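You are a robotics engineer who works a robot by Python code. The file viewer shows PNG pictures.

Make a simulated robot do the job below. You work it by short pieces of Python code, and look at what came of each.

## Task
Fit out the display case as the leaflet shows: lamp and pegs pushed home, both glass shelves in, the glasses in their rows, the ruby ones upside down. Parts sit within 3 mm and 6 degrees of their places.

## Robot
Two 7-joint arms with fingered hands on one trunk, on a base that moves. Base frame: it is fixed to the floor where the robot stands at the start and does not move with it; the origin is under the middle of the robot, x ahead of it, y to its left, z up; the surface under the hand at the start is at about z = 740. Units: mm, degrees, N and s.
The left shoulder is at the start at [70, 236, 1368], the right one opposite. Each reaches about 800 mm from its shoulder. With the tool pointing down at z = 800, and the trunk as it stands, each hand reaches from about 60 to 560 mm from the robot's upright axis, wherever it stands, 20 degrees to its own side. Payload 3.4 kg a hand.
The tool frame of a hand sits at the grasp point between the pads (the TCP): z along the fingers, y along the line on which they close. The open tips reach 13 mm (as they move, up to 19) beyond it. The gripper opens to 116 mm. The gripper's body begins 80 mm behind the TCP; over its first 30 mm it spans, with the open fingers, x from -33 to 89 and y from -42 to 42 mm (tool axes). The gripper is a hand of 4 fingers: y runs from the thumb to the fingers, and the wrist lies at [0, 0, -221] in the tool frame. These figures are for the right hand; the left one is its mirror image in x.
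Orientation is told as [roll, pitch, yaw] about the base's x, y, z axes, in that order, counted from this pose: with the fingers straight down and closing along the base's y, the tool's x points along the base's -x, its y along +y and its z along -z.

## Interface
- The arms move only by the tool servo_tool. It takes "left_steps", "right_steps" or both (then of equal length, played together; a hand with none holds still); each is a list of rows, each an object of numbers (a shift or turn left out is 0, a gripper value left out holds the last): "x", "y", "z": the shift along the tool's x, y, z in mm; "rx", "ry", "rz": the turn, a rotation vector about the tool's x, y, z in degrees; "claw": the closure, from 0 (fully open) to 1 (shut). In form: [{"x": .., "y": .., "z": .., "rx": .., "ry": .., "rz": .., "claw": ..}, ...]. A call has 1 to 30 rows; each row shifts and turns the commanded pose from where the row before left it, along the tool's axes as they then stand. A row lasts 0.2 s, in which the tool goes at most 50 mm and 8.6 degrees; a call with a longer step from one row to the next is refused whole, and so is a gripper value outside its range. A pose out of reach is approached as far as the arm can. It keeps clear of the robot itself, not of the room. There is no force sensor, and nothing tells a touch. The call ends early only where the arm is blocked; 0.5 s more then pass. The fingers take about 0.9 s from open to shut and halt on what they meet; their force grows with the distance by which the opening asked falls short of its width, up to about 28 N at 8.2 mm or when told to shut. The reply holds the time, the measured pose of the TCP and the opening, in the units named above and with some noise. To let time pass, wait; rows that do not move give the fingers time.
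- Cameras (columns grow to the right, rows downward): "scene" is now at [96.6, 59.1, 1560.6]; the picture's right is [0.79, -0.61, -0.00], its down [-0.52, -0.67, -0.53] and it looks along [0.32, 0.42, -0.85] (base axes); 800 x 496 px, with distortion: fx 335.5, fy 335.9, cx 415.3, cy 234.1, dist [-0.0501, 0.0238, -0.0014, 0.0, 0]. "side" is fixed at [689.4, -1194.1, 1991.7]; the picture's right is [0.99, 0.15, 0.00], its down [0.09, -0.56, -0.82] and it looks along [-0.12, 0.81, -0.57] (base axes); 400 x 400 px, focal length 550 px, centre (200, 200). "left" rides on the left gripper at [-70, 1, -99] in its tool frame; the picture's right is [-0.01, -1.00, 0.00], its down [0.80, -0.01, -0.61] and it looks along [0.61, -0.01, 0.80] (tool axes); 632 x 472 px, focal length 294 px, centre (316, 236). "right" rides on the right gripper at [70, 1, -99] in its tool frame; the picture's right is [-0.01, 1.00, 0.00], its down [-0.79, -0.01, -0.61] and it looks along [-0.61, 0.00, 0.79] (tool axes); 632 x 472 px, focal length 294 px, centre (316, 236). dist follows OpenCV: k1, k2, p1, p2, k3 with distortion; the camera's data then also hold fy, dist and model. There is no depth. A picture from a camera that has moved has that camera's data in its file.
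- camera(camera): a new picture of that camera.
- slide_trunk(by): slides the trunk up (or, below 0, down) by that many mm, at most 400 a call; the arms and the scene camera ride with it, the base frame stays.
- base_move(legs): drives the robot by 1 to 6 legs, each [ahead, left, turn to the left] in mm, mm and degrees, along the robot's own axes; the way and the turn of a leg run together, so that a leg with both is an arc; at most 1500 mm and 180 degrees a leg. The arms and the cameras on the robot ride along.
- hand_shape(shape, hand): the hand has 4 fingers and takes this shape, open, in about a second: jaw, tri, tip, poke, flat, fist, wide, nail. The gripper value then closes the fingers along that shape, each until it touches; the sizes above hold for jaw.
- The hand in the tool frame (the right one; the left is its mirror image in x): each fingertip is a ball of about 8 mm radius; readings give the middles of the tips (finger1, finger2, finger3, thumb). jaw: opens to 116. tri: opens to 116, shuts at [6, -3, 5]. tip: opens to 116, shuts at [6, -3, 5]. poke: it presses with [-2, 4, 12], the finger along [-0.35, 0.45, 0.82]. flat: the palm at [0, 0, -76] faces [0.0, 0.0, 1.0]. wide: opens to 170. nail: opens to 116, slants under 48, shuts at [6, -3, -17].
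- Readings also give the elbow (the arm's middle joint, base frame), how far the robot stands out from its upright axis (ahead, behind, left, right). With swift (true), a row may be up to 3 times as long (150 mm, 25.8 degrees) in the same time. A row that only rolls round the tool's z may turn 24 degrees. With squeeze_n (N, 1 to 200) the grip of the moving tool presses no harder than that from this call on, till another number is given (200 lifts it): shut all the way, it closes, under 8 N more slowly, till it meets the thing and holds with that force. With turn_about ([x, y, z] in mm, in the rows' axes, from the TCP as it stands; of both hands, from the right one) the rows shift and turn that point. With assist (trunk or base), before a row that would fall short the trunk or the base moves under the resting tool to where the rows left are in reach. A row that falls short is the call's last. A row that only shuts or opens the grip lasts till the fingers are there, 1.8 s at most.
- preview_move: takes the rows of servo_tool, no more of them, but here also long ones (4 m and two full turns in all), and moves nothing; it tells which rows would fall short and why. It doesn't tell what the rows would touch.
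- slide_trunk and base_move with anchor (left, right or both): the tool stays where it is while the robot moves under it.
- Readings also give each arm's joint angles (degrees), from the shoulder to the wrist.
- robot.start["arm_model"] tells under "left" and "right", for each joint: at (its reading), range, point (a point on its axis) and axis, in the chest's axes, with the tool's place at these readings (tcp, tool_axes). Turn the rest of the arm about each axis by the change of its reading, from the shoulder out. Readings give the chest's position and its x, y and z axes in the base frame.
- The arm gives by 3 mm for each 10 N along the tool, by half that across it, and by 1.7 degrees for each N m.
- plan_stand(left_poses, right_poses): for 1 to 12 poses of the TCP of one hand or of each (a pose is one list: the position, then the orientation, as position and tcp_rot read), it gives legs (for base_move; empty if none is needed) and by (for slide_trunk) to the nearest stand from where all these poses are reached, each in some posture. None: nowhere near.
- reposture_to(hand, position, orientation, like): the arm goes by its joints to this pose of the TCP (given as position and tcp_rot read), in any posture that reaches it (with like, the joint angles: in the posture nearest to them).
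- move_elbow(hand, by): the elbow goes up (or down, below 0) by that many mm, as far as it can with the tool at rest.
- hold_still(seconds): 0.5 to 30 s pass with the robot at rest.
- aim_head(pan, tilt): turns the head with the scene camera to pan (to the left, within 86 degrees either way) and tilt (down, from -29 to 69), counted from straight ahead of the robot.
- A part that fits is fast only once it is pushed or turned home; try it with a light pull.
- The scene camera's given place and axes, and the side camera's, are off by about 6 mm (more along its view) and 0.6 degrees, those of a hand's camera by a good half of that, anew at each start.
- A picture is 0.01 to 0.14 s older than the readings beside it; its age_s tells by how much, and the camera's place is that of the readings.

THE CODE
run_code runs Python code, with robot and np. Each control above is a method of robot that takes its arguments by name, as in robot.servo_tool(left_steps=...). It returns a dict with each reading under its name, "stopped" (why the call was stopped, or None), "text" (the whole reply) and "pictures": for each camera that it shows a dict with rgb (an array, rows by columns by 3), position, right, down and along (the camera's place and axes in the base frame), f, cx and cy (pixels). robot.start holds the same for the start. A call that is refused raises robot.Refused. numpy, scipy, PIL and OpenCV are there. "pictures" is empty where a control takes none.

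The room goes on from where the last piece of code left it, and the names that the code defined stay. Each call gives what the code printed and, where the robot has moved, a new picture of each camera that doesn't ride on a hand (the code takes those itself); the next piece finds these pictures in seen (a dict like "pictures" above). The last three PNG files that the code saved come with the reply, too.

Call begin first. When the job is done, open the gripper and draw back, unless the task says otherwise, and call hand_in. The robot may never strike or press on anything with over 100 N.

Request:
begin()

```text
The code runs in /workdir/runs/start0.
t: 0.0
left_position: [253.3, 326.2, 1316.9]
left_tcp_rot: [-0.1, 0.0, 0.1]
left_opening: 115.9
left_shape: jaw
left_fingertips: [[-18.3, 66.2, 4.5], [19.2, 65.7, 4.6], [19.4, -66.2, 5.0], [-18.9, -65.9, 5.5]]
left_joint angles: [46.7, 120.5, -12.7, 137.5, 131.9, -97.6, 124.5]
left_elbow: [-7.5, 479.8, 1479.0]
right_position: [347.6, 24.9, 1340.4]
right_tcp_rot: [-0.2, 0.1, 0.0]
right_opening: 116.2
right_shape: jaw
right_fingertips: [[19.4, 65.4, 5.1], [-18.5, 65.9, 4.8], [-19.1, -66.3, 4.6], [19.1, -66.0, 5.2]]
right_joint angles: [112.8, 12.7, -77.5, 97.2, 115.0, -103.4, -0.1]
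right_elbow: [317.3, -269.5, 1480.8]
trunk travel left (down, up): [-875.0, 65.0]
robot x, y, heading: [0.7, 0.4, 0.1]
stands out: [407.0, 263.0, 554.0, 325.0]
chest position: [2.9, 1.3, 1367.9]
chest axes: [[1.0, 0.0, -0.0016], [0.0, 1.0, -0.0013], [0.0016, 0.0013, 1.0]]
head pan, tilt: [52.3, 58.0]
at 0 s; pictures: scene, side
```

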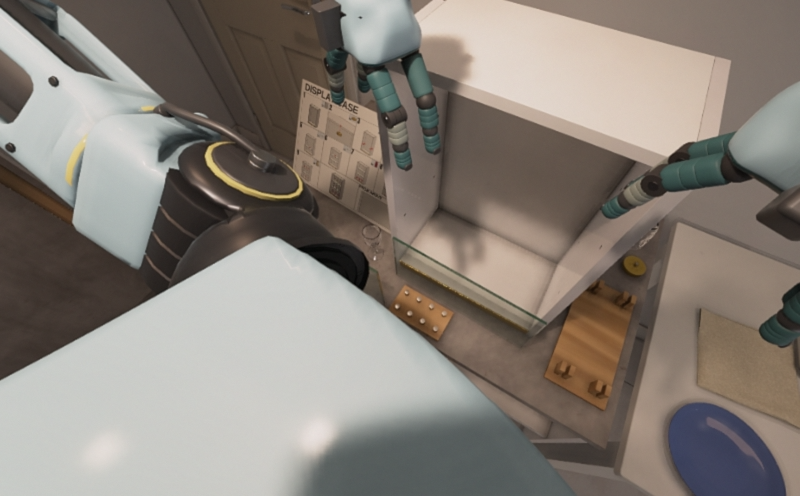

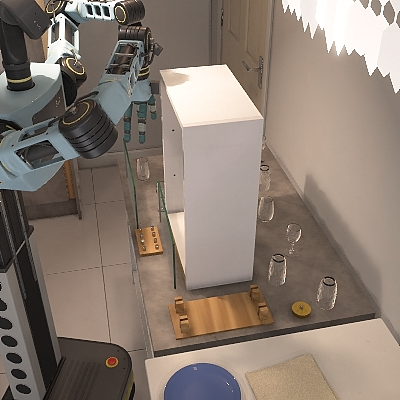

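```python
import json, os
from PIL import Image
for k,v in robot.start.items():
    if k not in ('pictures','text'):
        print(k, v)
print(robot.start['pictures'].keys())
for k,p in robot.start['pictures'].items():
    print(k,{a:b for a,b in p.items() if a!='rgb'}, p['rgb'].shape)
for c in ['left','right']:
    r=robot.camera(camera=c)
    p=r['pictures'][c]
    print(c,{a:b for a,b in p.items() if a!='rgb'})
    Image.fromarray(p['rgb']).save(f'{c}.png')
print(os.listdir('.'))
print([m for m in dir(robot) if not m.startswith('_')])
```

```text
stopped None
t 0.0
left_position [253.3, 326.2, 1316.9]
left_tcp_rot [-0.1, 0.0, 0.1]
left_opening 115.9
left_shape jaw
left_fingertips [[-18.3, 66.2, 4.5], [19.2, 65.7, 4.6], [19.4, -66.2, 5.0], [-18.9, -65.9, 5.5]]
left_joint angles [46.7, 120.5, -12.7, 137.5, 131.9, -97.6, 124.5]
left_elbow [-7.5, 479.8, 1479.0]
right_position [347.6, 24.9, 1340.4]
right_tcp_rot [-0.2, 0.1, 0.0]
right_opening 116.2
right_shape jaw
right_fingertips [[19.4, 65.4, 5.1], [-18.5, 65.9, 4.8], [-19.1, -66.3, 4.6], [19.1, -66.0, 5.2]]
right_joint angles [112.8, 12.7, -77.5, 97.2, 115.0, -103.4, -0.1]
right_elbow [317.3, -269.5, 1480.8]
trunk travel left (down, up) [-875.0, 65.0]
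robot x, y, heading [0.7, 0.4, 0.1]
stands out [407.0, 263.0, 554.0, 325.0]
chest position [2.9, 1.3, 1367.9]
chest axes [[1.0, 0.0, -0.0016], [0.0, 1.0, -0.0013], [0.0016, 0.0013, 1.0]]
head pan, tilt [52.3, 58.0]
arm_model {'left': {'at': [46.68, 120.48, -12.75, 137.52, 131.9, -97.6, 124.5], 'range': [[-66.0, 170.0], [-23.0, 147.0], [-147.0, 147.0], [2.0, 144.0], [-164.0, 164.0], [-115.0, 115.0], [-172.0, 172.0]], 'point': [[67.8, 167.4, 0.4], [67.8, 234.3, 0.5], [37.4, 305.0, 29.1], [-10.2, 473.1, 112.5], [79.1, 437.7, 144.6], [247.7, 322.1, 172.5], [248.0, 322.1, 117.5]], 'axis': [[0.0, -1.0, -0.0013], [0.6849, -0.0009, 0.7287], [0.3696, -0.8614, -0.3485], [0.4614, 0.4957, -0.7358], [-0.8173, 0.5602, -0.1351], [-0.5651, -0.825, -0.0025], [-0.0038, -0.0005, 1.0]], 'slides': [False, False, False, False, False, False, False], 'tcp': [248.6, 322.2, -48.9], 'tool_axes': [[-1.0, -0.0016, -0.0038], [-0.0016, 1.0, 0.0005], [0.0038, 0.0005, -1.0]]}, 'right': {'at': [112.83, 12.75, -77.54, 97.21, 114.96, -103.44, -0.06], 'range': [[-66.0, 170.0], [-23.0, 147.0], [-147.0, 147.0], [2.0, 144.0], [-164.0, 164.0], [-115.0, 115.0], [-172.0, 172.0]], 'point': [[67.8, -171.0, 0.0], [67.8, -237.9, -0.1], [141.5, -256.0, 31.0], [316.7, -271.1, 111.9], [342.8, -179.5, 146.4], [342.9, 21.1, 194.7], [343.0, 21.2, 139.7]], 'axis': [[0.0, -1.0, -0.0013], [0.3896, 0.0012, -0.921], [0.8983, -0.2212, 0.3797], [-0.4242, -0.2117, 0.8805], [0.0007, 0.9722, 0.234], [1.0, -0.0012, 0.0023], [0.0023, 0.0017, -1.0]], 'slides': [False, False, False, False, False, False, False], 'tcp': [343.4, 21.5, -26.7], 'tool_axes': [[-1.0, 0.0002, -0.0023], [0.0002, 1.0, 0.0017], [0.0023, 0.0017, -1.0]]}}
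dict_keys(['scene', 'right', 'left', 'side'])
scene {'position': array([  96.6,   59.1, 1560.6]), 'right': array([ 7.916e-01, -6.111e-01, -5.000e-04]), 'down': array([-0.519 , -0.6718, -0.5285]), 'along': array([ 0.3226,  0.4186, -0.8489]), 'f': 335.5, 'cx': 415.3, 'cy': 234.1, 'fy': 335.9, 'dist': array([-0.0501,  0.0238, -0.0014,  0.    ,  0.    ]), 'model': 'radial', 'age_s': 0.024} (496, 800, 3)
right {'position': array([ 279.2,   26.6, 1440.4]), 'right': array([1.13e-02, 1.00e+00, 4.00e-04]), 'down': array([ 0.7954, -0.0093,  0.606 ]), 'along': array([ 0.6059, -0.0066, -0.7955]), 'f': 294.0, 'cx': 316.0, 'cy': 236.0, 'age_s': 0.034} (472, 632, 3)
left {'position': array([ 322.6,  327.8, 1415.8]), 'right': array([ 0.0104, -0.9999,  0.0014]), 'down': array([-0.7948, -0.0074,  0.6069]), 'along': array([-0.6068, -0.0074, -0.7948]), 'f': 294.0, 'cx': 316.0, 'cy': 236.0, 'age_s': 0.032} (472, 632, 3)
side {'position': array([  689.4, -1194.1,  1991.7]), 'right': array([0.9887, 0.1497, 0.    ]), 'down': array([ 0.0853, -0.5631, -0.822 ]), 'along': array([-0.1231,  0.8127, -0.5695]), 'f': 549.5, 'cx': 200.0, 'cy': 200.0, 'age_s': 0.022} (400, 400, 3)
left {'position': array([ 322.6,  327.8, 1415.8]), 'right': array([ 0.0104, -0.9999,  0.0014]), 'down': array([-0.7948, -0.0074,  0.6069]), 'along': array([-0.6068, -0.0074, -0.7948]), 'f': 294.0, 'cx': 316.0, 'cy': 236.0, 'age_s': 0.032}
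right {'position': array([ 279.2,   26.6, 1440.4]), 'right': array([1.13e-02, 1.00e+00, 4.00e-04]), 'down': array([ 0.7954, -0.0093,  0.606 ]), 'along': array([ 0.6059, -0.0066, -0.7955]), 'f': 294.0, 'cx': 316.0, 'cy': 236.0, 'age_s': 0.034}
['now.json', '.link', '.new', '.mark', '.shown', 'printed.txt', 'left.png', 'pics', 'right.png']
['Refused', 'start']
at 0 s; pictures: left.png, right.png
```

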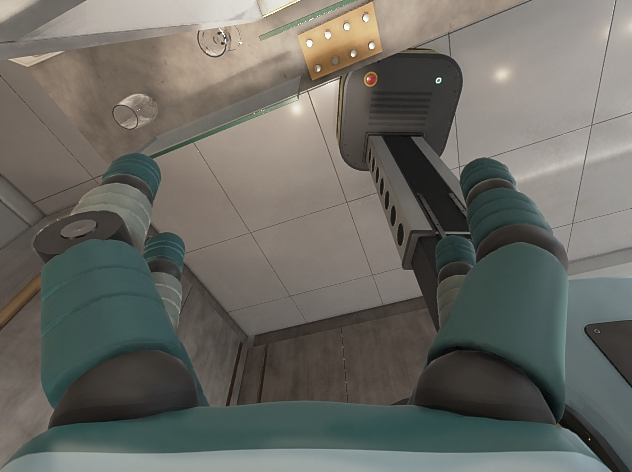

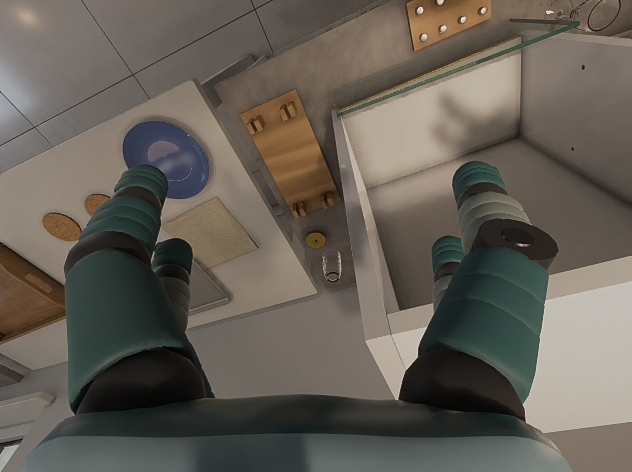

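```python
import cv2, numpy as np
from scipy.spatial.transform import Rotation as Rot
np.set_printoptions(precision=2, suppress=True, linewidth=150)
def crop(p, box, s, name, grid=None):
    rgb = p['rgb'] if isinstance(p,dict) else p
    x0,y0,x1,y1=box
    im=cv2.resize(rgb[y0:y1,x0:x1],None,fx=s,fy=s,interpolation=cv2.INTER_CUBIC)
    if grid:
        im=im.copy()
        for x in range((x0//grid+1)*grid,x1,grid):
            X=int((x-x0+0.5)*s); cv2.line(im,(X,0),(X,8),(255,255,0),1); cv2.putText(im,str(x),(X-12,20),0,0.4,(255,255,0),1)
        for y in range((y0//grid+1)*grid,y1,grid):
            Y=int((y-y0+0.5)*s); cv2.line(im,(0,Y),(8,Y),(255,255,0),1); cv2.putText(im,str(y),(10,Y+4),0,0.4,(255,255,0),1)
    Image.fromarray(im).save(name)
def ray(p,u,v):
    if 'dist' in p and p.get('dist') is not None:
        K=np.array([[p['f'],0,p['cx']],[0,p.get('fy',p['f']),p['cy']],[0,0,1]])
        x,y=cv2.undistortPoints(np.array([[[u,v]]],float),K,np.array(p['dist']))[0,0]
    else:
        x=(u-p['cx'])/p['f']; y=(v-p['cy'])/p['f']
    d=p['right']*x+p['down']*y+p['along']
    return np.array(p['position'],float), d/np.linalg.norm(d)
def onz(p,u,v,z):
    o,d=ray(p,u,v); return o+d*(z-o[2])/d[2]
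def proj(p,P):
    q=np.asarray(P,float)-p['position']
    x=q@p['right']/(q@p['along']); y=q@p['down']/(q@p['along'])
    if 'dist' in p and p.get('dist') is not None:
        k1,k2,p1,p2,k3=p['dist']; r2=x*x+y*y; g=1+k1*r2+k2*r2*r2+k3*r2**3
        x,y=x*g+2*p1*x*y+p2*(r2+2*x*x), y*g+p1*(r2+2*y*y)+2*p2*x*y
    return np.array([p['cx']+p['f']*x, p['cy']+p.get('fy',p['f'])*y]).T
def tri(obs):
    A=np.zeros((3,3));b=np.zeros(3)
    for p,u,v in obs:
        o,d=ray(p,u,v); M=np.eye(3)-np.outer(d,d); A+=M; b+=M@o
    X=np.linalg.solve(A,b)
    return X,[np.round(proj(p,X)-[u,v],1) for p,u,v in obs]
S0=robot.start['pictures']
crop(S0['scene'],(270,60,420,280),5,'a.png')
crop(S0['side'],(100,40,400,400),3,'b.png',20)
```

```text
at 0 s; pictures: a.png, b.png
```

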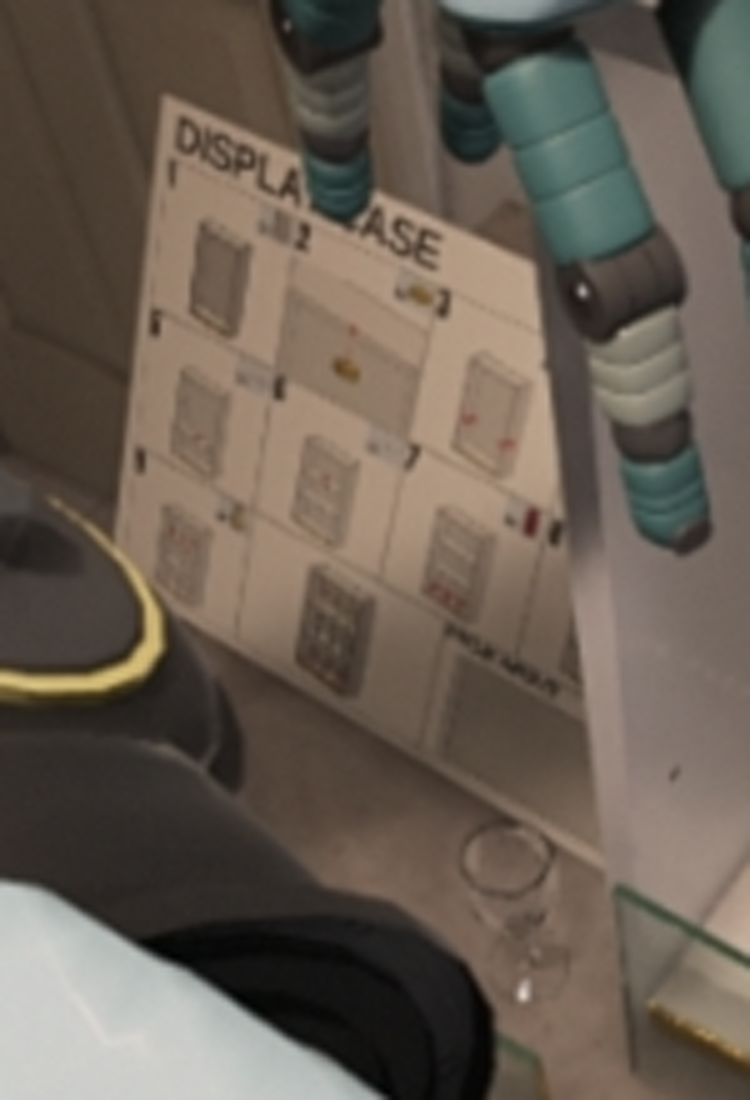

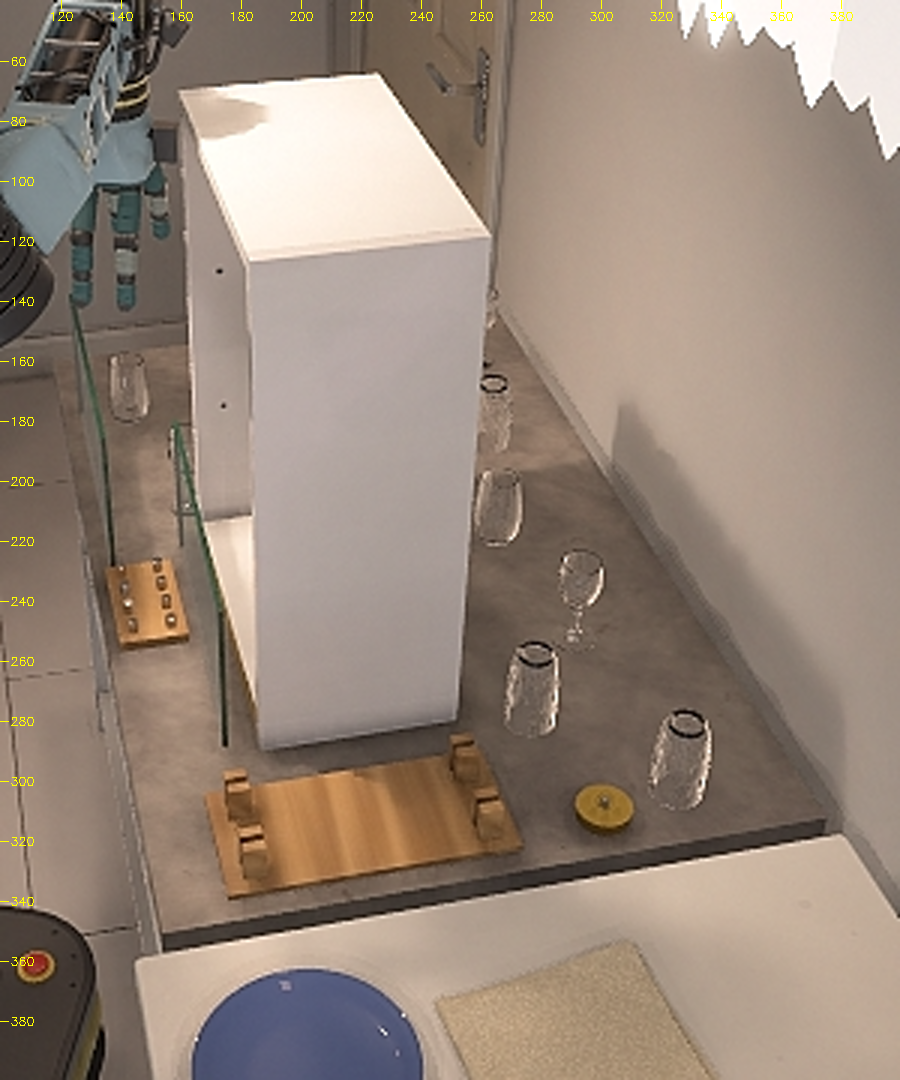

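```python
sc=S0['scene']; sd=S0['side']; L=S0['left']; R=S0['right']
def s2(x,y): return (100+x/3,40+y/3)
print('case top front right',tri([(sd,*s2(247,262)),(sc,668,166)]))
print('case top back right',tri([(sd,*s2(490,237)),(sc,730,60)]))
for n,pt in dict(caseFR=(260,750),caseBR=(456,720),counterFR=(160,935),counterBR=(828,818),rackFL=(205,795),rackFR=(228,893),rackBR=(522,845),lamp=(604,808),pegblock=(118,645),pegblock2=(188,636),pane1=(225,745),pane2=(112,565),counterFL=(55,370),counterBL=(520,335)).items():
    print(n,onz(sd,*s2(*pt),740))
crop(sc,(360,180,680,440),3,'a.png',20)
crop(L,(80,0,400,200),3,'b.png',20)
crop(R,(220,0,632,300),2.5,'c.png',20)
```

```text
case top front right (array([ 445.13,   90.04, 1316.9 ]), [array([-0.9,  1.3]), array([ 1.2, -4.3])])
case top back right (array([ 655.98,  138.17, 1331.53]), [array([-0.8,  2. ]), array([ 2. , -5.1])])
caseFR [452.76  80.19 740.  ]
caseBR [658.31 158.79 740.  ]
counterFR [ 400.95 -181.01  740.  ]
counterBR [1047.36   69.73  740.  ]
rackFL [407.25   5.75 740.  ]
rackFR [ 455.48 -120.52  740.  ]
rackBR [737.59 -14.55 740.  ]
lamp [819.51  49.43 740.  ]
pegblock [259.76 226.67 740.  ]
pegblock2 [337.07 254.76 740.  ]
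pane1 [414.01  82.1  740.  ]
pane2 [215.92 374.08 740.  ]
counterFL [ 18.78 819.77 740.  ]
counterBL [ 692.78 1026.87  740.  ]
at 0 s; pictures: a.png, b.png, c.png
```

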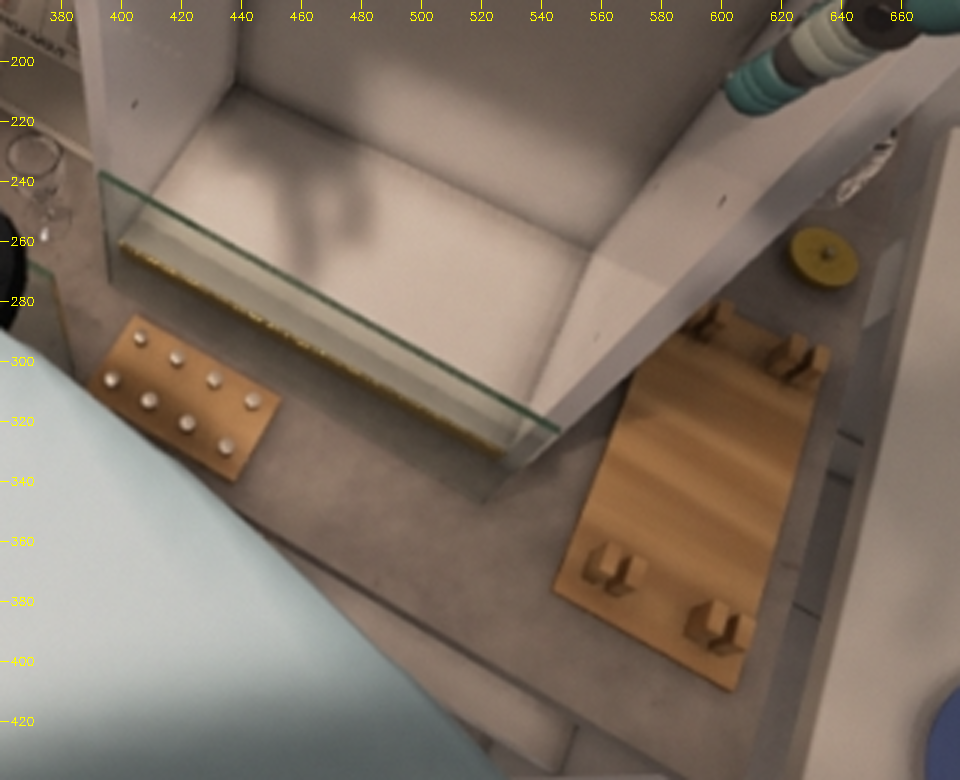

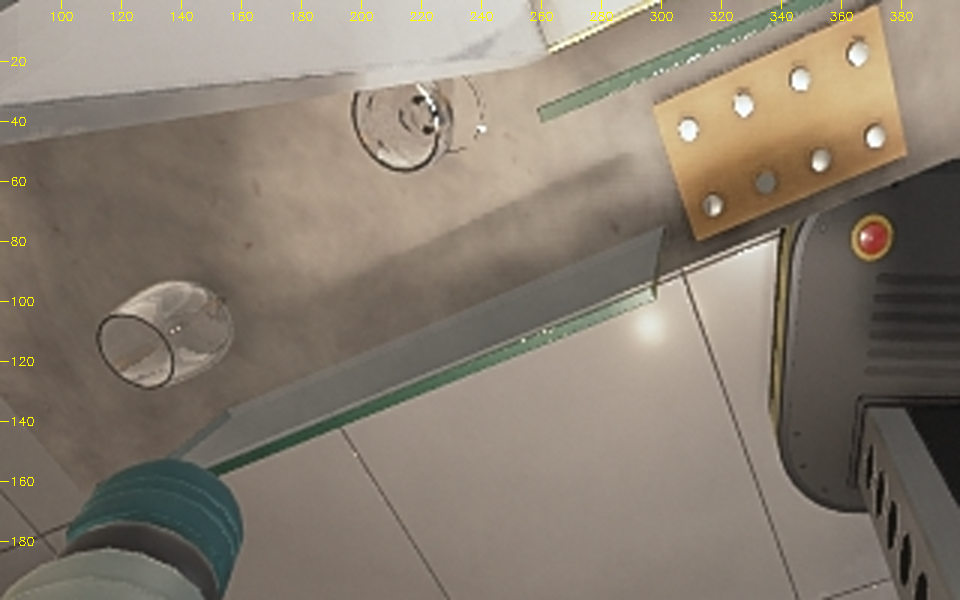

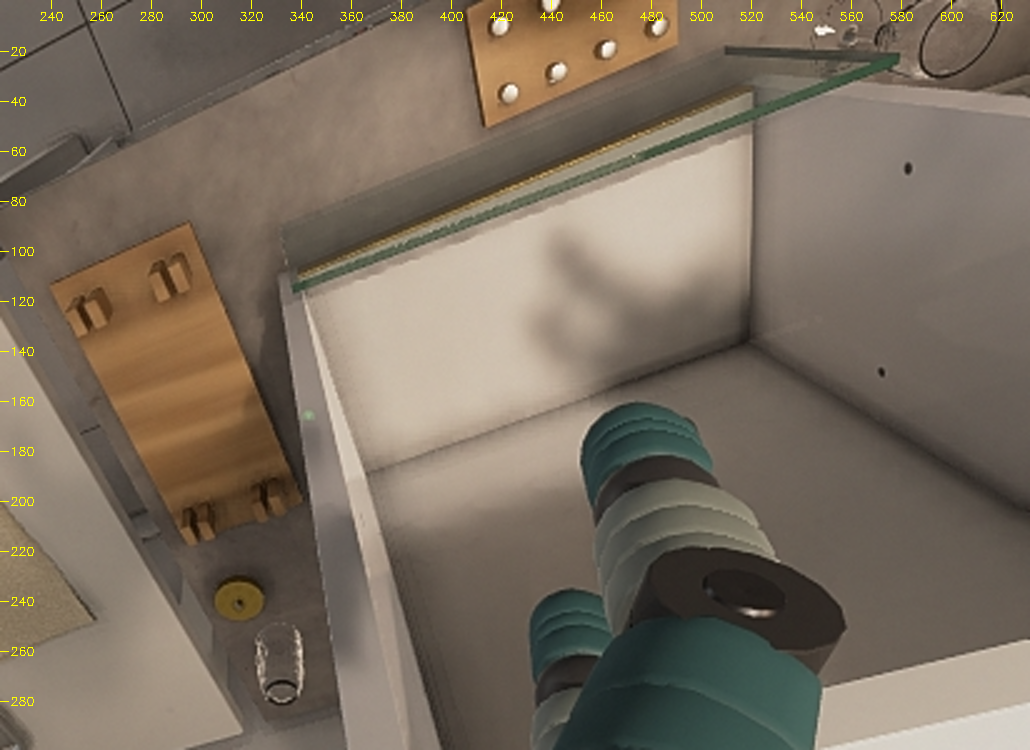

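```python
import time, datetime
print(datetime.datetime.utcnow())
ims=[]
P={}
for i,(pan,tilt) in enumerate([(55,35),(10,45),(-45,45)]):
    r=robot.aim_head(pan=pan,tilt=tilt)
    P[i]=r['pictures']['scene'] if 'scene' in r['pictures'] else robot.camera(camera='scene')['pictures']['scene']
    Image.fromarray(P[i]['rgb']).save(f'h{i}.png')
print(r['text'])
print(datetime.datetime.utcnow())
```

```text
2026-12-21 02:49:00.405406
t: 4.4
left_position: [253.5, 326.0, 1317.3]
left_tcp_rot: [-0.2, 0.0, 0.1]
left_opening: 115.9
left_shape: jaw
left_fingertips: [[-18.3, 66.2, 4.5], [19.2, 65.7, 4.6], [19.4, -66.2, 5.0], [-18.9, -65.9, 5.5]]
left_joint angles: [46.5, 120.4, -12.6, 137.4, 132.0, -97.7, 124.5]
left_elbow: [-6.2, 476.1, 1479.5]
right_position: [347.6, 24.9, 1340.5]
right_tcp_rot: [-0.2, 0.1, 0.0]
right_opening: 116.2
right_shape: jaw
right_fingertips: [[19.4, 65.4, 5.1], [-18.5, 65.9, 4.8], [-19.1, -66.3, 4.6], [19.1, -66.0, 5.2]]
right_joint angles: [112.8, 12.7, -77.5, 97.1, 115.0, -103.5, -0.1]
right_elbow: [317.3, -269.5, 1480.8]
trunk travel left (down, up): [-875.0, 65.0]
robot x, y, heading: [0.7, 0.4, 0.1]
stands out: [407.0, 263.0, 554.0, 325.0]
chest position: [3.0, 1.2, 1367.9]
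chest axes: [[1.0, 0.0, -0.0017], [0.0, 1.0, -0.0013], [0.0017, 0.0013, 1.0]]
head pan, tilt: [-45.0, 45.1]
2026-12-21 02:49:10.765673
at 4 s; pictures: scene, side, h0.png, h1.png, h2.png
```

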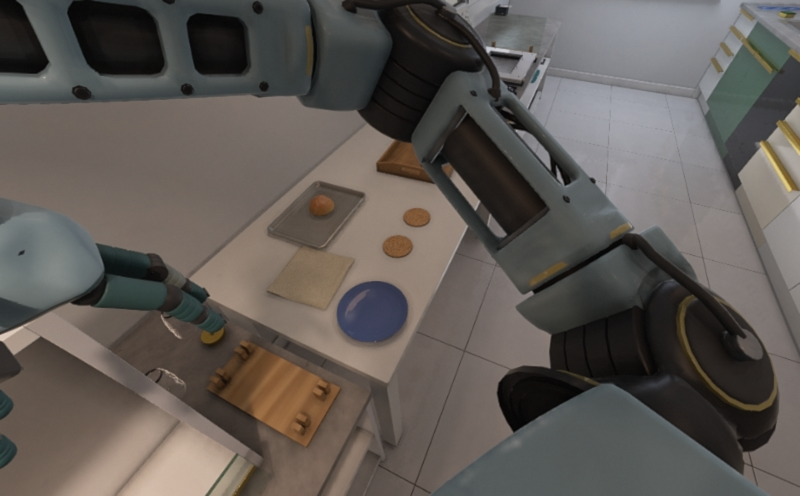

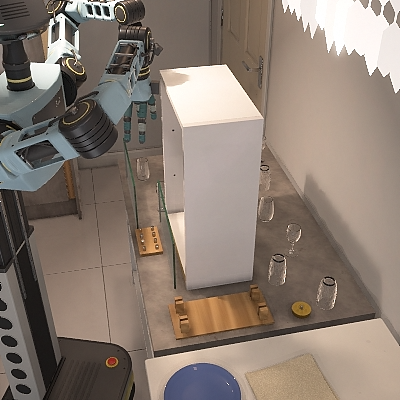

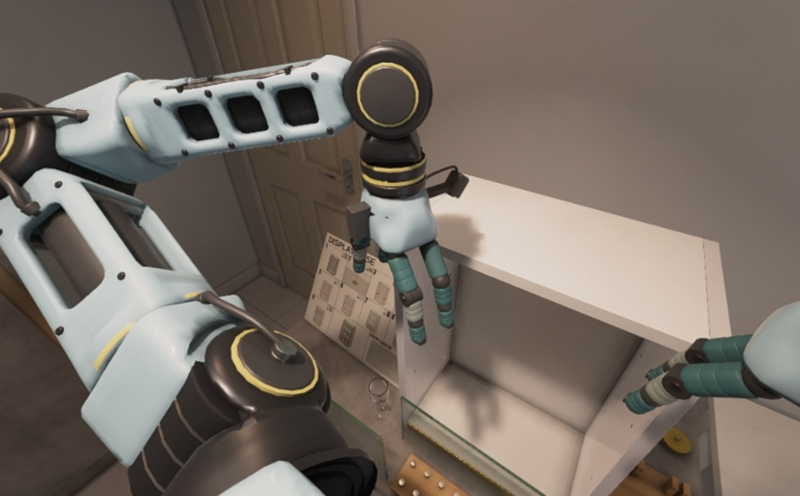

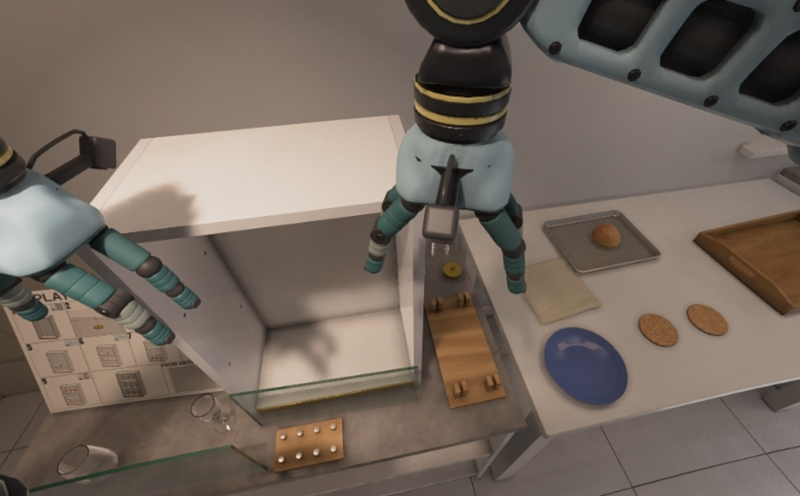

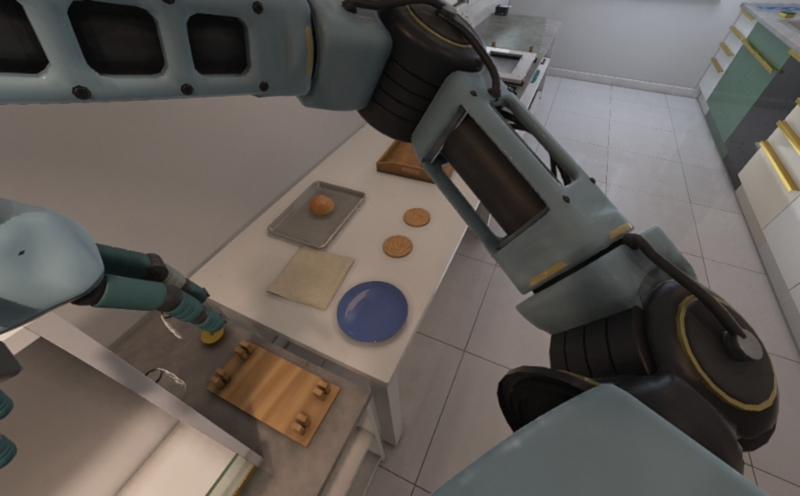

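```python
TH=np.radians(20.9)
def setframe(th):
    global TH,RC
    TH=th; RC=np.array([[np.cos(th),-np.sin(th),0],[np.sin(th),np.cos(th),0],[0,0,1]])
setframe(TH)
def toC(P): return np.asarray(P,float)@RC
def toB(P): return np.asarray(P,float)@RC.T
R0=np.diag([-1.,1,-1])
def rpy2R(r): return Rot.from_euler('xyz',r,degrees=True).as_matrix()@R0
def R2rpy(Rm): return Rot.from_matrix(Rm@R0.T).as_euler('xyz',degrees=True)
for pt in [(700,100),(740,190),(780,290),(550,75),(388,445)]:
    print('floor',pt,toC(onz(P[2],*pt,0)))
for pt in [(260,275),(180,290)]:
    print('floor',pt,toC(onz(P[0],*pt,0)))
for pt in [(250,345),(205,295),(400,315),(632,245),(60,175),(340,160),(345,80),(450,55),(462,75),(450,150)]:
    print('Lfloor',pt,toC(onz(L,*pt,0)))
for pt in [(80,212),(25,220),(128,165),(135,375)]:
    print('sfloor',pt,toC(onz(sd,*pt,0)))
for pt in [(50,412),(220,385),(547,434),(503,400),(452,408),(275,472),(343,460),(342,418),(276,428),(265,467)]:
    print('h1',pt,toC(onz(P[1],*pt,740)))
print(toC(tri([(P[0],326,233),(sc,303,79)])[0]))
```

```text
floor (700, 100) [-1379.34 -4863.67     0.  ]
floor (740, 190) [-1412.6  -3027.34     0.  ]
floor (780, 290) [-1404.59 -1981.53     0.  ]
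floor (550, 75) [  320.9  -4899.29     0.  ]
floor (388, 445) [ 325.11 -363.31    0.  ]
floor (260, 275) [ 969.25 1941.12    0.  ]
floor (180, 290) [ 562.67 2263.29    0.  ]
Lfloor (250, 345) [-1488.64  1489.08     0.  ]
Lfloor (205, 295) [-817.78 1492.61    0.  ]
Lfloor (400, 315) [-1530.24   226.89     0.  ]
Lfloor (632, 245) [-1345.74 -1252.54     0.  ]
Lfloor (60, 175) [ 245.13 1678.86    0.  ]
Lfloor (340, 160) [-184.59  282.64    0.  ]
Lfloor (345, 80) [154.15 153.46   0.  ]
Lfloor (450, 55) [  92.28 -279.48    0.  ]
Lfloor (462, 75) [  -1.19 -321.21    0.  ]
Lfloor (450, 150) [-324.34 -244.22    0.  ]
sfloor (80, 212) [  78.73 1477.91    0.  ]
sfloor (25, 220) [-249.29 1465.09    0.  ]
sfloor (128, 165) [ 428.41 1975.64    0.  ]
sfloor (135, 375) [267.77 198.52   0.  ]
h1 (50, 412) [535.13 758.08 740.  ]
h1 (220, 385) [526.01 381.91 740.  ]
h1 (547, 434) [ 274.91 -362.    740.  ]
h1 (503, 400) [ 364.06 -291.41  740.  ]
h1 (452, 408) [ 370.46 -167.18  740.  ]
h1 (275, 472) [316.08 230.69 740.  ]
h1 (343, 460) [312.12  89.21 740.  ]
h1 (342, 418) [396.7   87.55 740.  ]
h1 (276, 428) [402.24 236.13 740.  ]
h1 (265, 467) [329.04 252.4  740.  ]
[ 663.76  721.6  1016.34]
at 4 s; pictures: none, as the robot has not moved
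```

```python
AM=robot.start['arm_model']
ST=dict(robot.start)
def upd(r):
    for k,v in r.items():
        if k not in('pictures','text'): ST[k]=v
    if r.get('stopped'): print('STOPPED:',r['stopped'])
    return r
def fk_chest(h,q):
    m=AM[h]; Rm=np.eye(3); t=np.zeros(3); pts=[];axs=[]
    for i in range(7):
        a=np.array(m['axis'][i],float); a/=np.linalg.norm(a); p=np.array(m['point'][i],float)
        pts.append(Rm@p+t); axs.append(Rm@a)
        Ri=Rot.from_rotvec(a*np.radians(q[i]-m['at'][i])).as_matrix()
        t=Rm@(p-Ri@p)+t; Rm=Rm@Ri
    return Rm@np.array(m['tcp'])+t, Rm@np.array(m['tool_axes']).T, np.array(pts), np.array(axs)
def chest(): return np.array(ST['chest position'],float), np.array(ST['chest axes'],float).T
def fk(h,q=None,ch=None):
    if q is None: q=ST[h+'_joint angles']
    c,A=ch or chest(); p,Rm,pts,axs=fk_chest(h,q)
    return A@p+c, A@Rm, pts@A.T+c, axs@A.T
def pose(h):  # in counter frame
    return toC(ST[h+'_position']), RC.T@rpy2R(ST[h+'_tcp_rot'])
def basepose():
    x,y,a=ST['robot x, y, heading']; c=toC([x,y,0]); return c[0],c[1],a-np.degrees(TH)
def show():
    for h in('left','right'):
        p,Rm=pose(h)
        print(h,'C',p,'x',Rm[:,0],'y',Rm[:,1],'z',Rm[:,2],'open',ST[h+'_opening'],ST[h+'_shape'],'q',ST[h+'_joint angles'],'elbow',toC(ST[h+'_elbow']))
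    print('base',np.array(basepose()),'chest z',ST['chest position'][2],'out',ST['stands out'],'t',ST['t'])
def cam(c,name=None):
    r=robot.camera(camera=c); upd(r); p=dict(r['pictures'][c])
    if name: Image.fromarray(p['rgb']).save(name)
    return toCpic(p)
def toCpic(p):
    p=dict(p)
    for k in('position','right','down','along'): p[k]=toC(p[k])
    return p
def goto(u,v,a,**kw):
    # straight translation then turn, in counter frame
    bu,bv,ba=basepose(); d=np.array([u-bu,v-bv]); c,s=np.cos(np.radians(ba)),np.sin(np.radians(ba))
    legs=[]
    if np.linalg.norm(d)>2: legs.append([float(c*d[0]+s*d[1]),float(-s*d[0]+c*d[1]),0.])
    da=(a-ba+180)%360-180
    if abs(da)>0.4: legs.append([0.,0.,float(da)])
    if legs: upd(robot.base_move(legs=legs,**kw))
    print('base',np.array(basepose()))
upd(robot.aim_head(pan=0,tilt=40))
print(fk('left')[0],fk('right')[0])
goto(-200,0,0)
goto(-200,450,0)
show()
```

```text
[ 251.64  323.06 1318.77] [ 346.36   22.81 1340.79]
base [-195.7    -2.02    0.4 ]
base [-201.62  440.51   -0.1 ]
left C [  51.03  772.2  1317.1 ] x [-1.   -0.01 -0.  ] y [-0.01  1.   -0.01] z [ 0.   -0.01 -1.  ] open 115.9 jaw q [46.8, 120.5, -12.9, 137.4, 131.9, -97.7, 124.4] elbow [-212.34  917.84 1481.7 ]
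right C [ 148.08  470.75 1340.5 ] x [-1.   -0.01  0.  ] y [-0.01  1.   -0.  ] z [-0. -0. -1.] open 116.2 jaw q [112.9, 12.6, -77.5, 97.1, 115.0, -103.5, -0.1] elbow [ 121.26  176.56 1477.8 ]
base [-201.62  440.51   -0.1 ] chest z 1368.4 out [407.0, 263.0, 556.0, 324.0] t 12.4
at 12 s; pictures: scene, side
```

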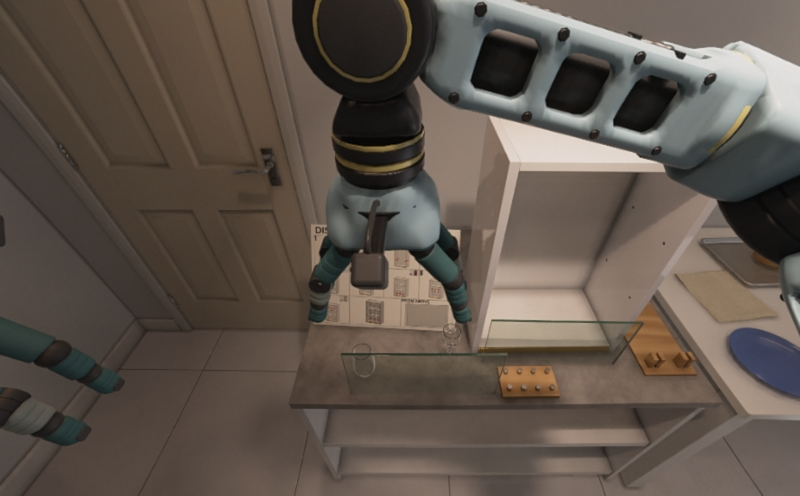

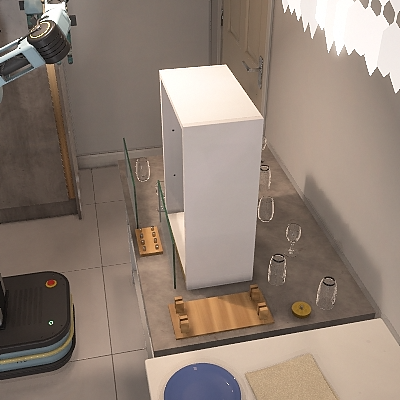

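```python
def Rz(a): return Rot.from_euler('z',a,degrees=True).as_matrix()
def Ry(a): return Rot.from_euler('y',a,degrees=True).as_matrix()
def Rx(a): return Rot.from_euler('x',a,degrees=True).as_matrix()
def frame(z,y):
    z=np.array(z,float); z/=np.linalg.norm(z); y=np.array(y,float); y-=z*(y@z); y/=np.linalg.norm(y)
    return np.column_stack([np.cross(y,z),y,z])
def rowsfor(p0,Ra,way,mm=30,deg=6,claw=None,ease=True):
    rows=[]; pc=np.array(p0,float); Rc=Ra.copy()
    for (p1,R1) in way:
        p1=np.array(p1,float); ps=pc.copy(); Rs=Rc.copy()
        rv=Rot.from_matrix(Rs.T@R1).as_rotvec()
        n=max(1,int(np.ceil(max(np.linalg.norm(p1-ps)/mm,np.degrees(np.linalg.norm(rv))/deg))))
        if ease and n>=3:
            w=np.array([0.4]+[0.8]+[1.0]*(n-1)+[0.7]+[0.3]); ts=np.cumsum(w)/w.sum()
        else: ts=np.arange(1,n+1)/n
        for t in ts:
            pn=ps+(p1-ps)*t; Rn=Rs@Rot.from_rotvec(rv*t).as_matrix()
            d=Rc.T@(pn-pc); r=np.degrees(Rot.from_matrix(Rc.T@Rn).as_rotvec())
            row=dict(x=float(d[0]),y=float(d[1]),z=float(d[2]),rx=float(r[0]),ry=float(r[1]),rz=float(r[2]))
            if claw is not None: row['claw']=float(claw)
            rows.append(row); pc,Rc=pn,Rn
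    return rows
LAST={}
def servo(h,rows,**kw):
    for i in range(0,len(rows),30):
        r=upd(robot.servo_tool(**{h+'_steps':rows[i:i+30]},**kw)); LAST['r']=r
        if r.get('stopped'): return False
    return True
def perr(h,p,Rm):
    pm,Rq=pose(h); return np.array(p)-pm, np.degrees(Rot.from_matrix(Rm@Rq.T).as_rotvec())
def move(h,p=None,Rm=None,mm=30,deg=6,claw=None,fix=0,quiet=False,**kw):
    p0,Ra=pose(h)
    p=p0 if p is None else np.array(p,float); Rm=Ra if Rm is None else Rm
    ok=servo(h,rowsfor(p0,Ra,[(p,Rm)],mm,deg,claw),**kw)
    for k in range(fix):
        e,a=perr(h,p,Rm)
        if not ok or (np.linalg.norm(e)<0.5 and np.linalg.norm(a)<0.3) or np.linalg.norm(e)>8: break
        p0,Ra=pose(h); ok=servo(h,rowsfor(p0,Ra,[(p,Rm)],mm,deg),**kw)
    e,a=perr(h,p,Rm)
    if not quiet or not ok or np.linalg.norm(e)>3: print(h,'at',pose(h)[0],'err',e,a,'open',ST[h+'_opening'])
    return ok and np.linalg.norm(e)<6
def preview(h,way):
    p0,Ra=pose(h); rows=rowsfor(p0,Ra,way,mm=5000,deg=400,ease=False)
    r=robot.preview_move(**{h+'_steps':rows}); return r['text']
Rlook=Ry(-25)@R0
print(Rlook[:,2])
print(preview('right',[((200,450,1150),Rlook),((380,500,1000),Rlook)]))
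r=robot.servo_tool(right_steps=[{}]); print(r['text'], r['pictures'].keys())
```

```text
[ 0.42  0.   -0.91]
every row is in reach
right fingertips at the last pose, as now bent (base frame): [[138.0, 656.0, 988.0], [170.0, 668.0, 1004.0], [217.0, 545.0, 1004.0], [185.0, 533.0, 988.0]]
t: 13.4
left_position: [-227.4, 738.3, 1318.6]
left_tcp_rot: [-0.3, -0.1, 21.2]
left_opening: 115.9
left_shape: jaw
left_fingertips: [[-18.3, 66.2, 4.5], [19.2, 65.7, 4.6], [19.4, -66.2, 5.0], [-18.9, -65.9, 5.5]]
left_joint angles: [46.7, 120.5, -12.8, 137.5, 132.0, -97.7, 124.4]
left_elbow: [-525.8, 781.7, 1481.7]
right_position: [-30.5, 488.7, 1340.2]
right_tcp_rot: [-0.1, 0.1, 21.2]
right_opening: 116.2
right_shape: jaw
right_fingertips: [[19.4, 65.4, 5.1], [-18.5, 65.9, 4.8], [-19.1, -66.3, 4.6], [19.1, -66.0, 5.2]]
right_joint angles: [112.9, 12.9, -77.4, 97.6, 115.1, -103.5, 0.2]
right_elbow: [48.8, 206.4, 1482.3]
right joints allow a turn about the tool's z of: [200.0, -170.0]
trunk travel left (down, up): [-875.0, 65.0]
robot x, y, heading: [-345.5, 339.6, 20.8]
stands out: [406.0, 263.0, 554.0, 327.0]
chest position: [-343.8, 343.6, 1368.1]
chest axes: [[0.9329, 0.3601, -0.0017], [-0.3601, 0.9329, -0.0011], [0.0012, 0.0016, 1.0]]
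head pan, tilt: [-0.1, 40.0] dict_keys([])
at 13 s; pictures: scene, side
```

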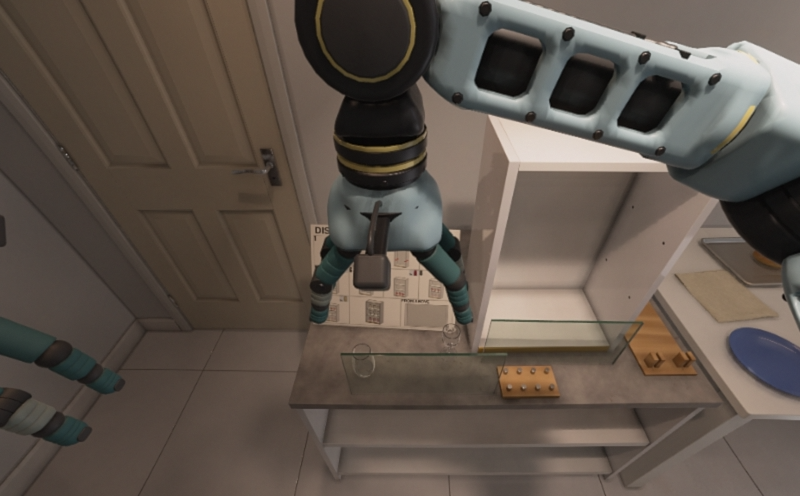

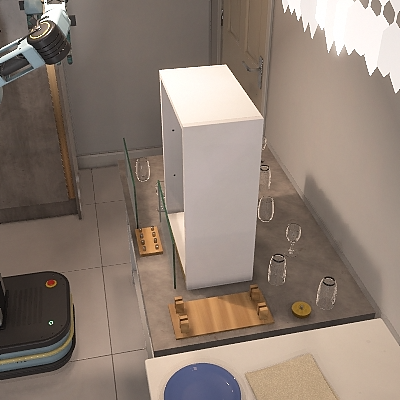

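```python
A=toCpic(seen['scene']); H1=toCpic(P[1]); H0=toCpic(P[0]); SD=toCpic(sd); SC=toCpic(sc)
print('pane2 top right',tri([(A,507,354.5),(H1,233,446),(H0,381,437)]))
print('pane2 top left',tri([(A,342,354),(SD,124,138)]))
print('pane1 top left',tri([(A,491,320),(H1,234,393),(SC,393,237)]))
print('pane1 top right',tri([(A,642,321.5),(H1,417,368),(SC,546,323)]))
print('case top front left',tri([(A,510,163),(H1,92,205)]))
print('leaflet TL',tri([(A,311,224),(H0,326,233),(SC,303,79)]))
move('right',(200,470,1180),Rlook)
move('right',(370,540,1030),Rlook)
p=cam('right'); crop(np.rot90(p['rgb'],2).copy(),(0,0,632,472),2,'a.png'); show()
```

```text
pane2 top right (array([327.08, 248.22, 925.14]), [array([-0.7, -1.2]), array([-0.8,  0.2]), array([0.3, 2. ])])
pane2 top left (array([327.68, 604.37, 938.65]), [array([-0.8, -4.6]), array([-1.8,  1.6])])
pane1 top left (array([420.38, 265.82, 917.96]), [array([-0.3, -0.5]), array([-1.1,  1.1]), array([1.1, 0.4])])
pane1 top right (array([404.16, -90.72, 928.76]), [array([ 0.2, -0. ]), array([ 0.8, -1. ]), array([-1.5,  0.2])])
case top front left (array([ 484.39,  280.37, 1316.27]), [array([-0.7, -9.6]), array([ 6.9, 13.7])])
leaflet TL (array([ 678.41,  740.11, 1001.78]), [array([0.1, 0.3]), array([ 1. , -0.2]), array([-1.1,  0. ])])
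right at [ 197.27  468.66 1181.3 ] err [ 2.73  1.34 -1.3 ] [-0.  -0.2  0.1] open 116.2
right at [ 369.88  540.3  1031.6 ] err [ 0.12 -0.3  -1.6 ] [-0.  -0.2  0.1] open 116.2
left C [  50.92  771.07 1318.6 ] x [-1.   -0.01 -0.  ] y [-0.01  1.   -0.01] z [ 0.   -0.01 -1.  ] open 115.9 jaw q [46.8, 120.5, -12.8, 137.6, 132.0, -97.6, 124.5] elbow [-213.48  920.2  1480.4 ]
right C [ 369.88  540.3  1031.6 ] x [-0.91  0.   -0.42] y [0. 1. 0.] z [ 0.42 -0.   -0.91] open 116.2 jaw q [82.4, -10.4, -108.1, 54.7, 68.0, -63.7, -14.1] elbow [ 130.53  283.81 1324.6 ]
base [-201.62  440.51   -0.1 ] chest z 1368.6 out [602.0, 263.0, 555.0, 295.0] t 18.6
at 19 s; pictures: scene, side, a.png
```

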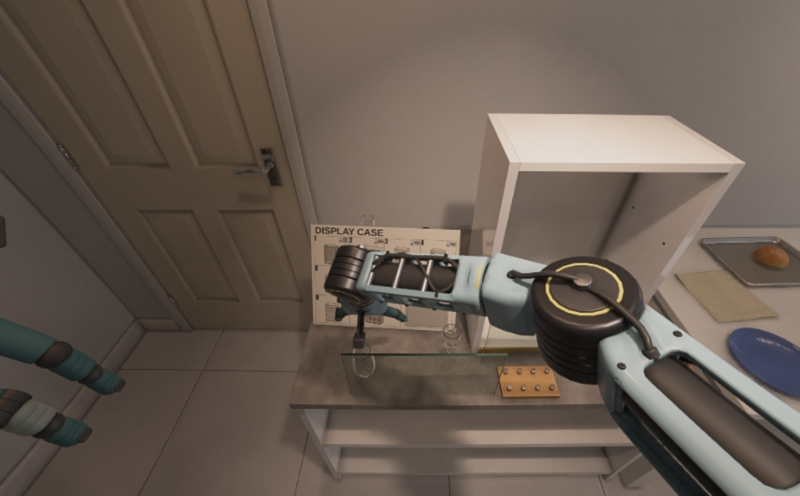

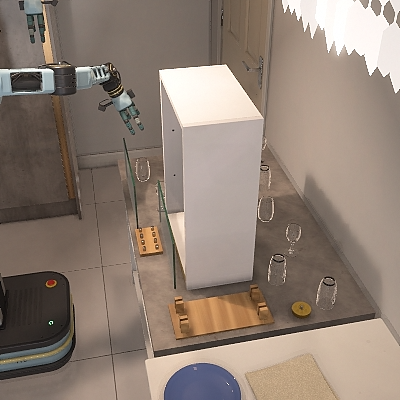

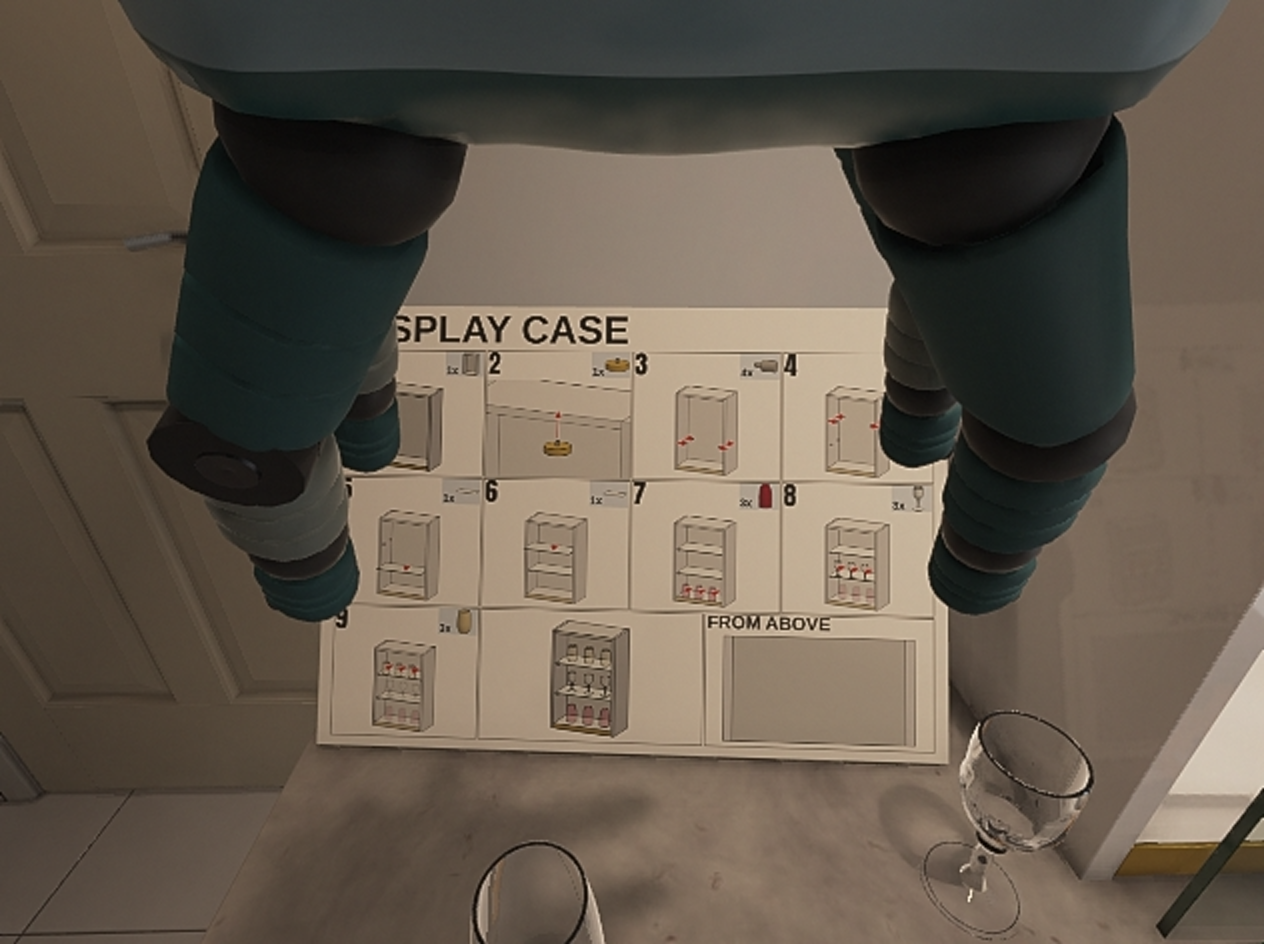

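```python
LF=[p]
goto(-50,520,0,anchor='right')
move('right',(500,560,985),Rlook)
p=cam('right'); LF.append(p); im=np.rot90(p['rgb'],2).copy(); crop(im,(0,0,632,472),2,'a.png'); show()
crop(im,(160,100,480,340),4,'b.png')
```

```text
base [-49.22 522.     0.  ]
right at [500.87 558.15 982.8 ] err [-0.87  1.85  2.2 ] [ 0.09 -0.    0.04] open 116.2
left C [ 200.44  850.34 1317.3 ] x [-1.   -0.01  0.  ] y [-0.01  1.   -0.  ] z [-0. -0. -1.] open 115.9 jaw q [46.9, 120.7, -13.0, 137.6, 132.0, -97.5, 124.4] elbow [ -64.26  998.41 1483.4 ]
right C [500.87 558.15 982.8 ] x [-0.91 -0.   -0.42] y [ 0.  1. -0.] z [ 0.42 -0.   -0.91] open 116.2 jaw q [82.3, 1.2, -115.3, 70.5, 62.8, -58.1, -4.9] elbow [ 289.77  308.64 1320.3 ]
base [-49.35 521.95   0.  ] chest z 1369.1 out [583.0, 263.0, 554.0, 298.0] t 25.1
at 25 s; pictures: scene, side, a.png, b.png
```

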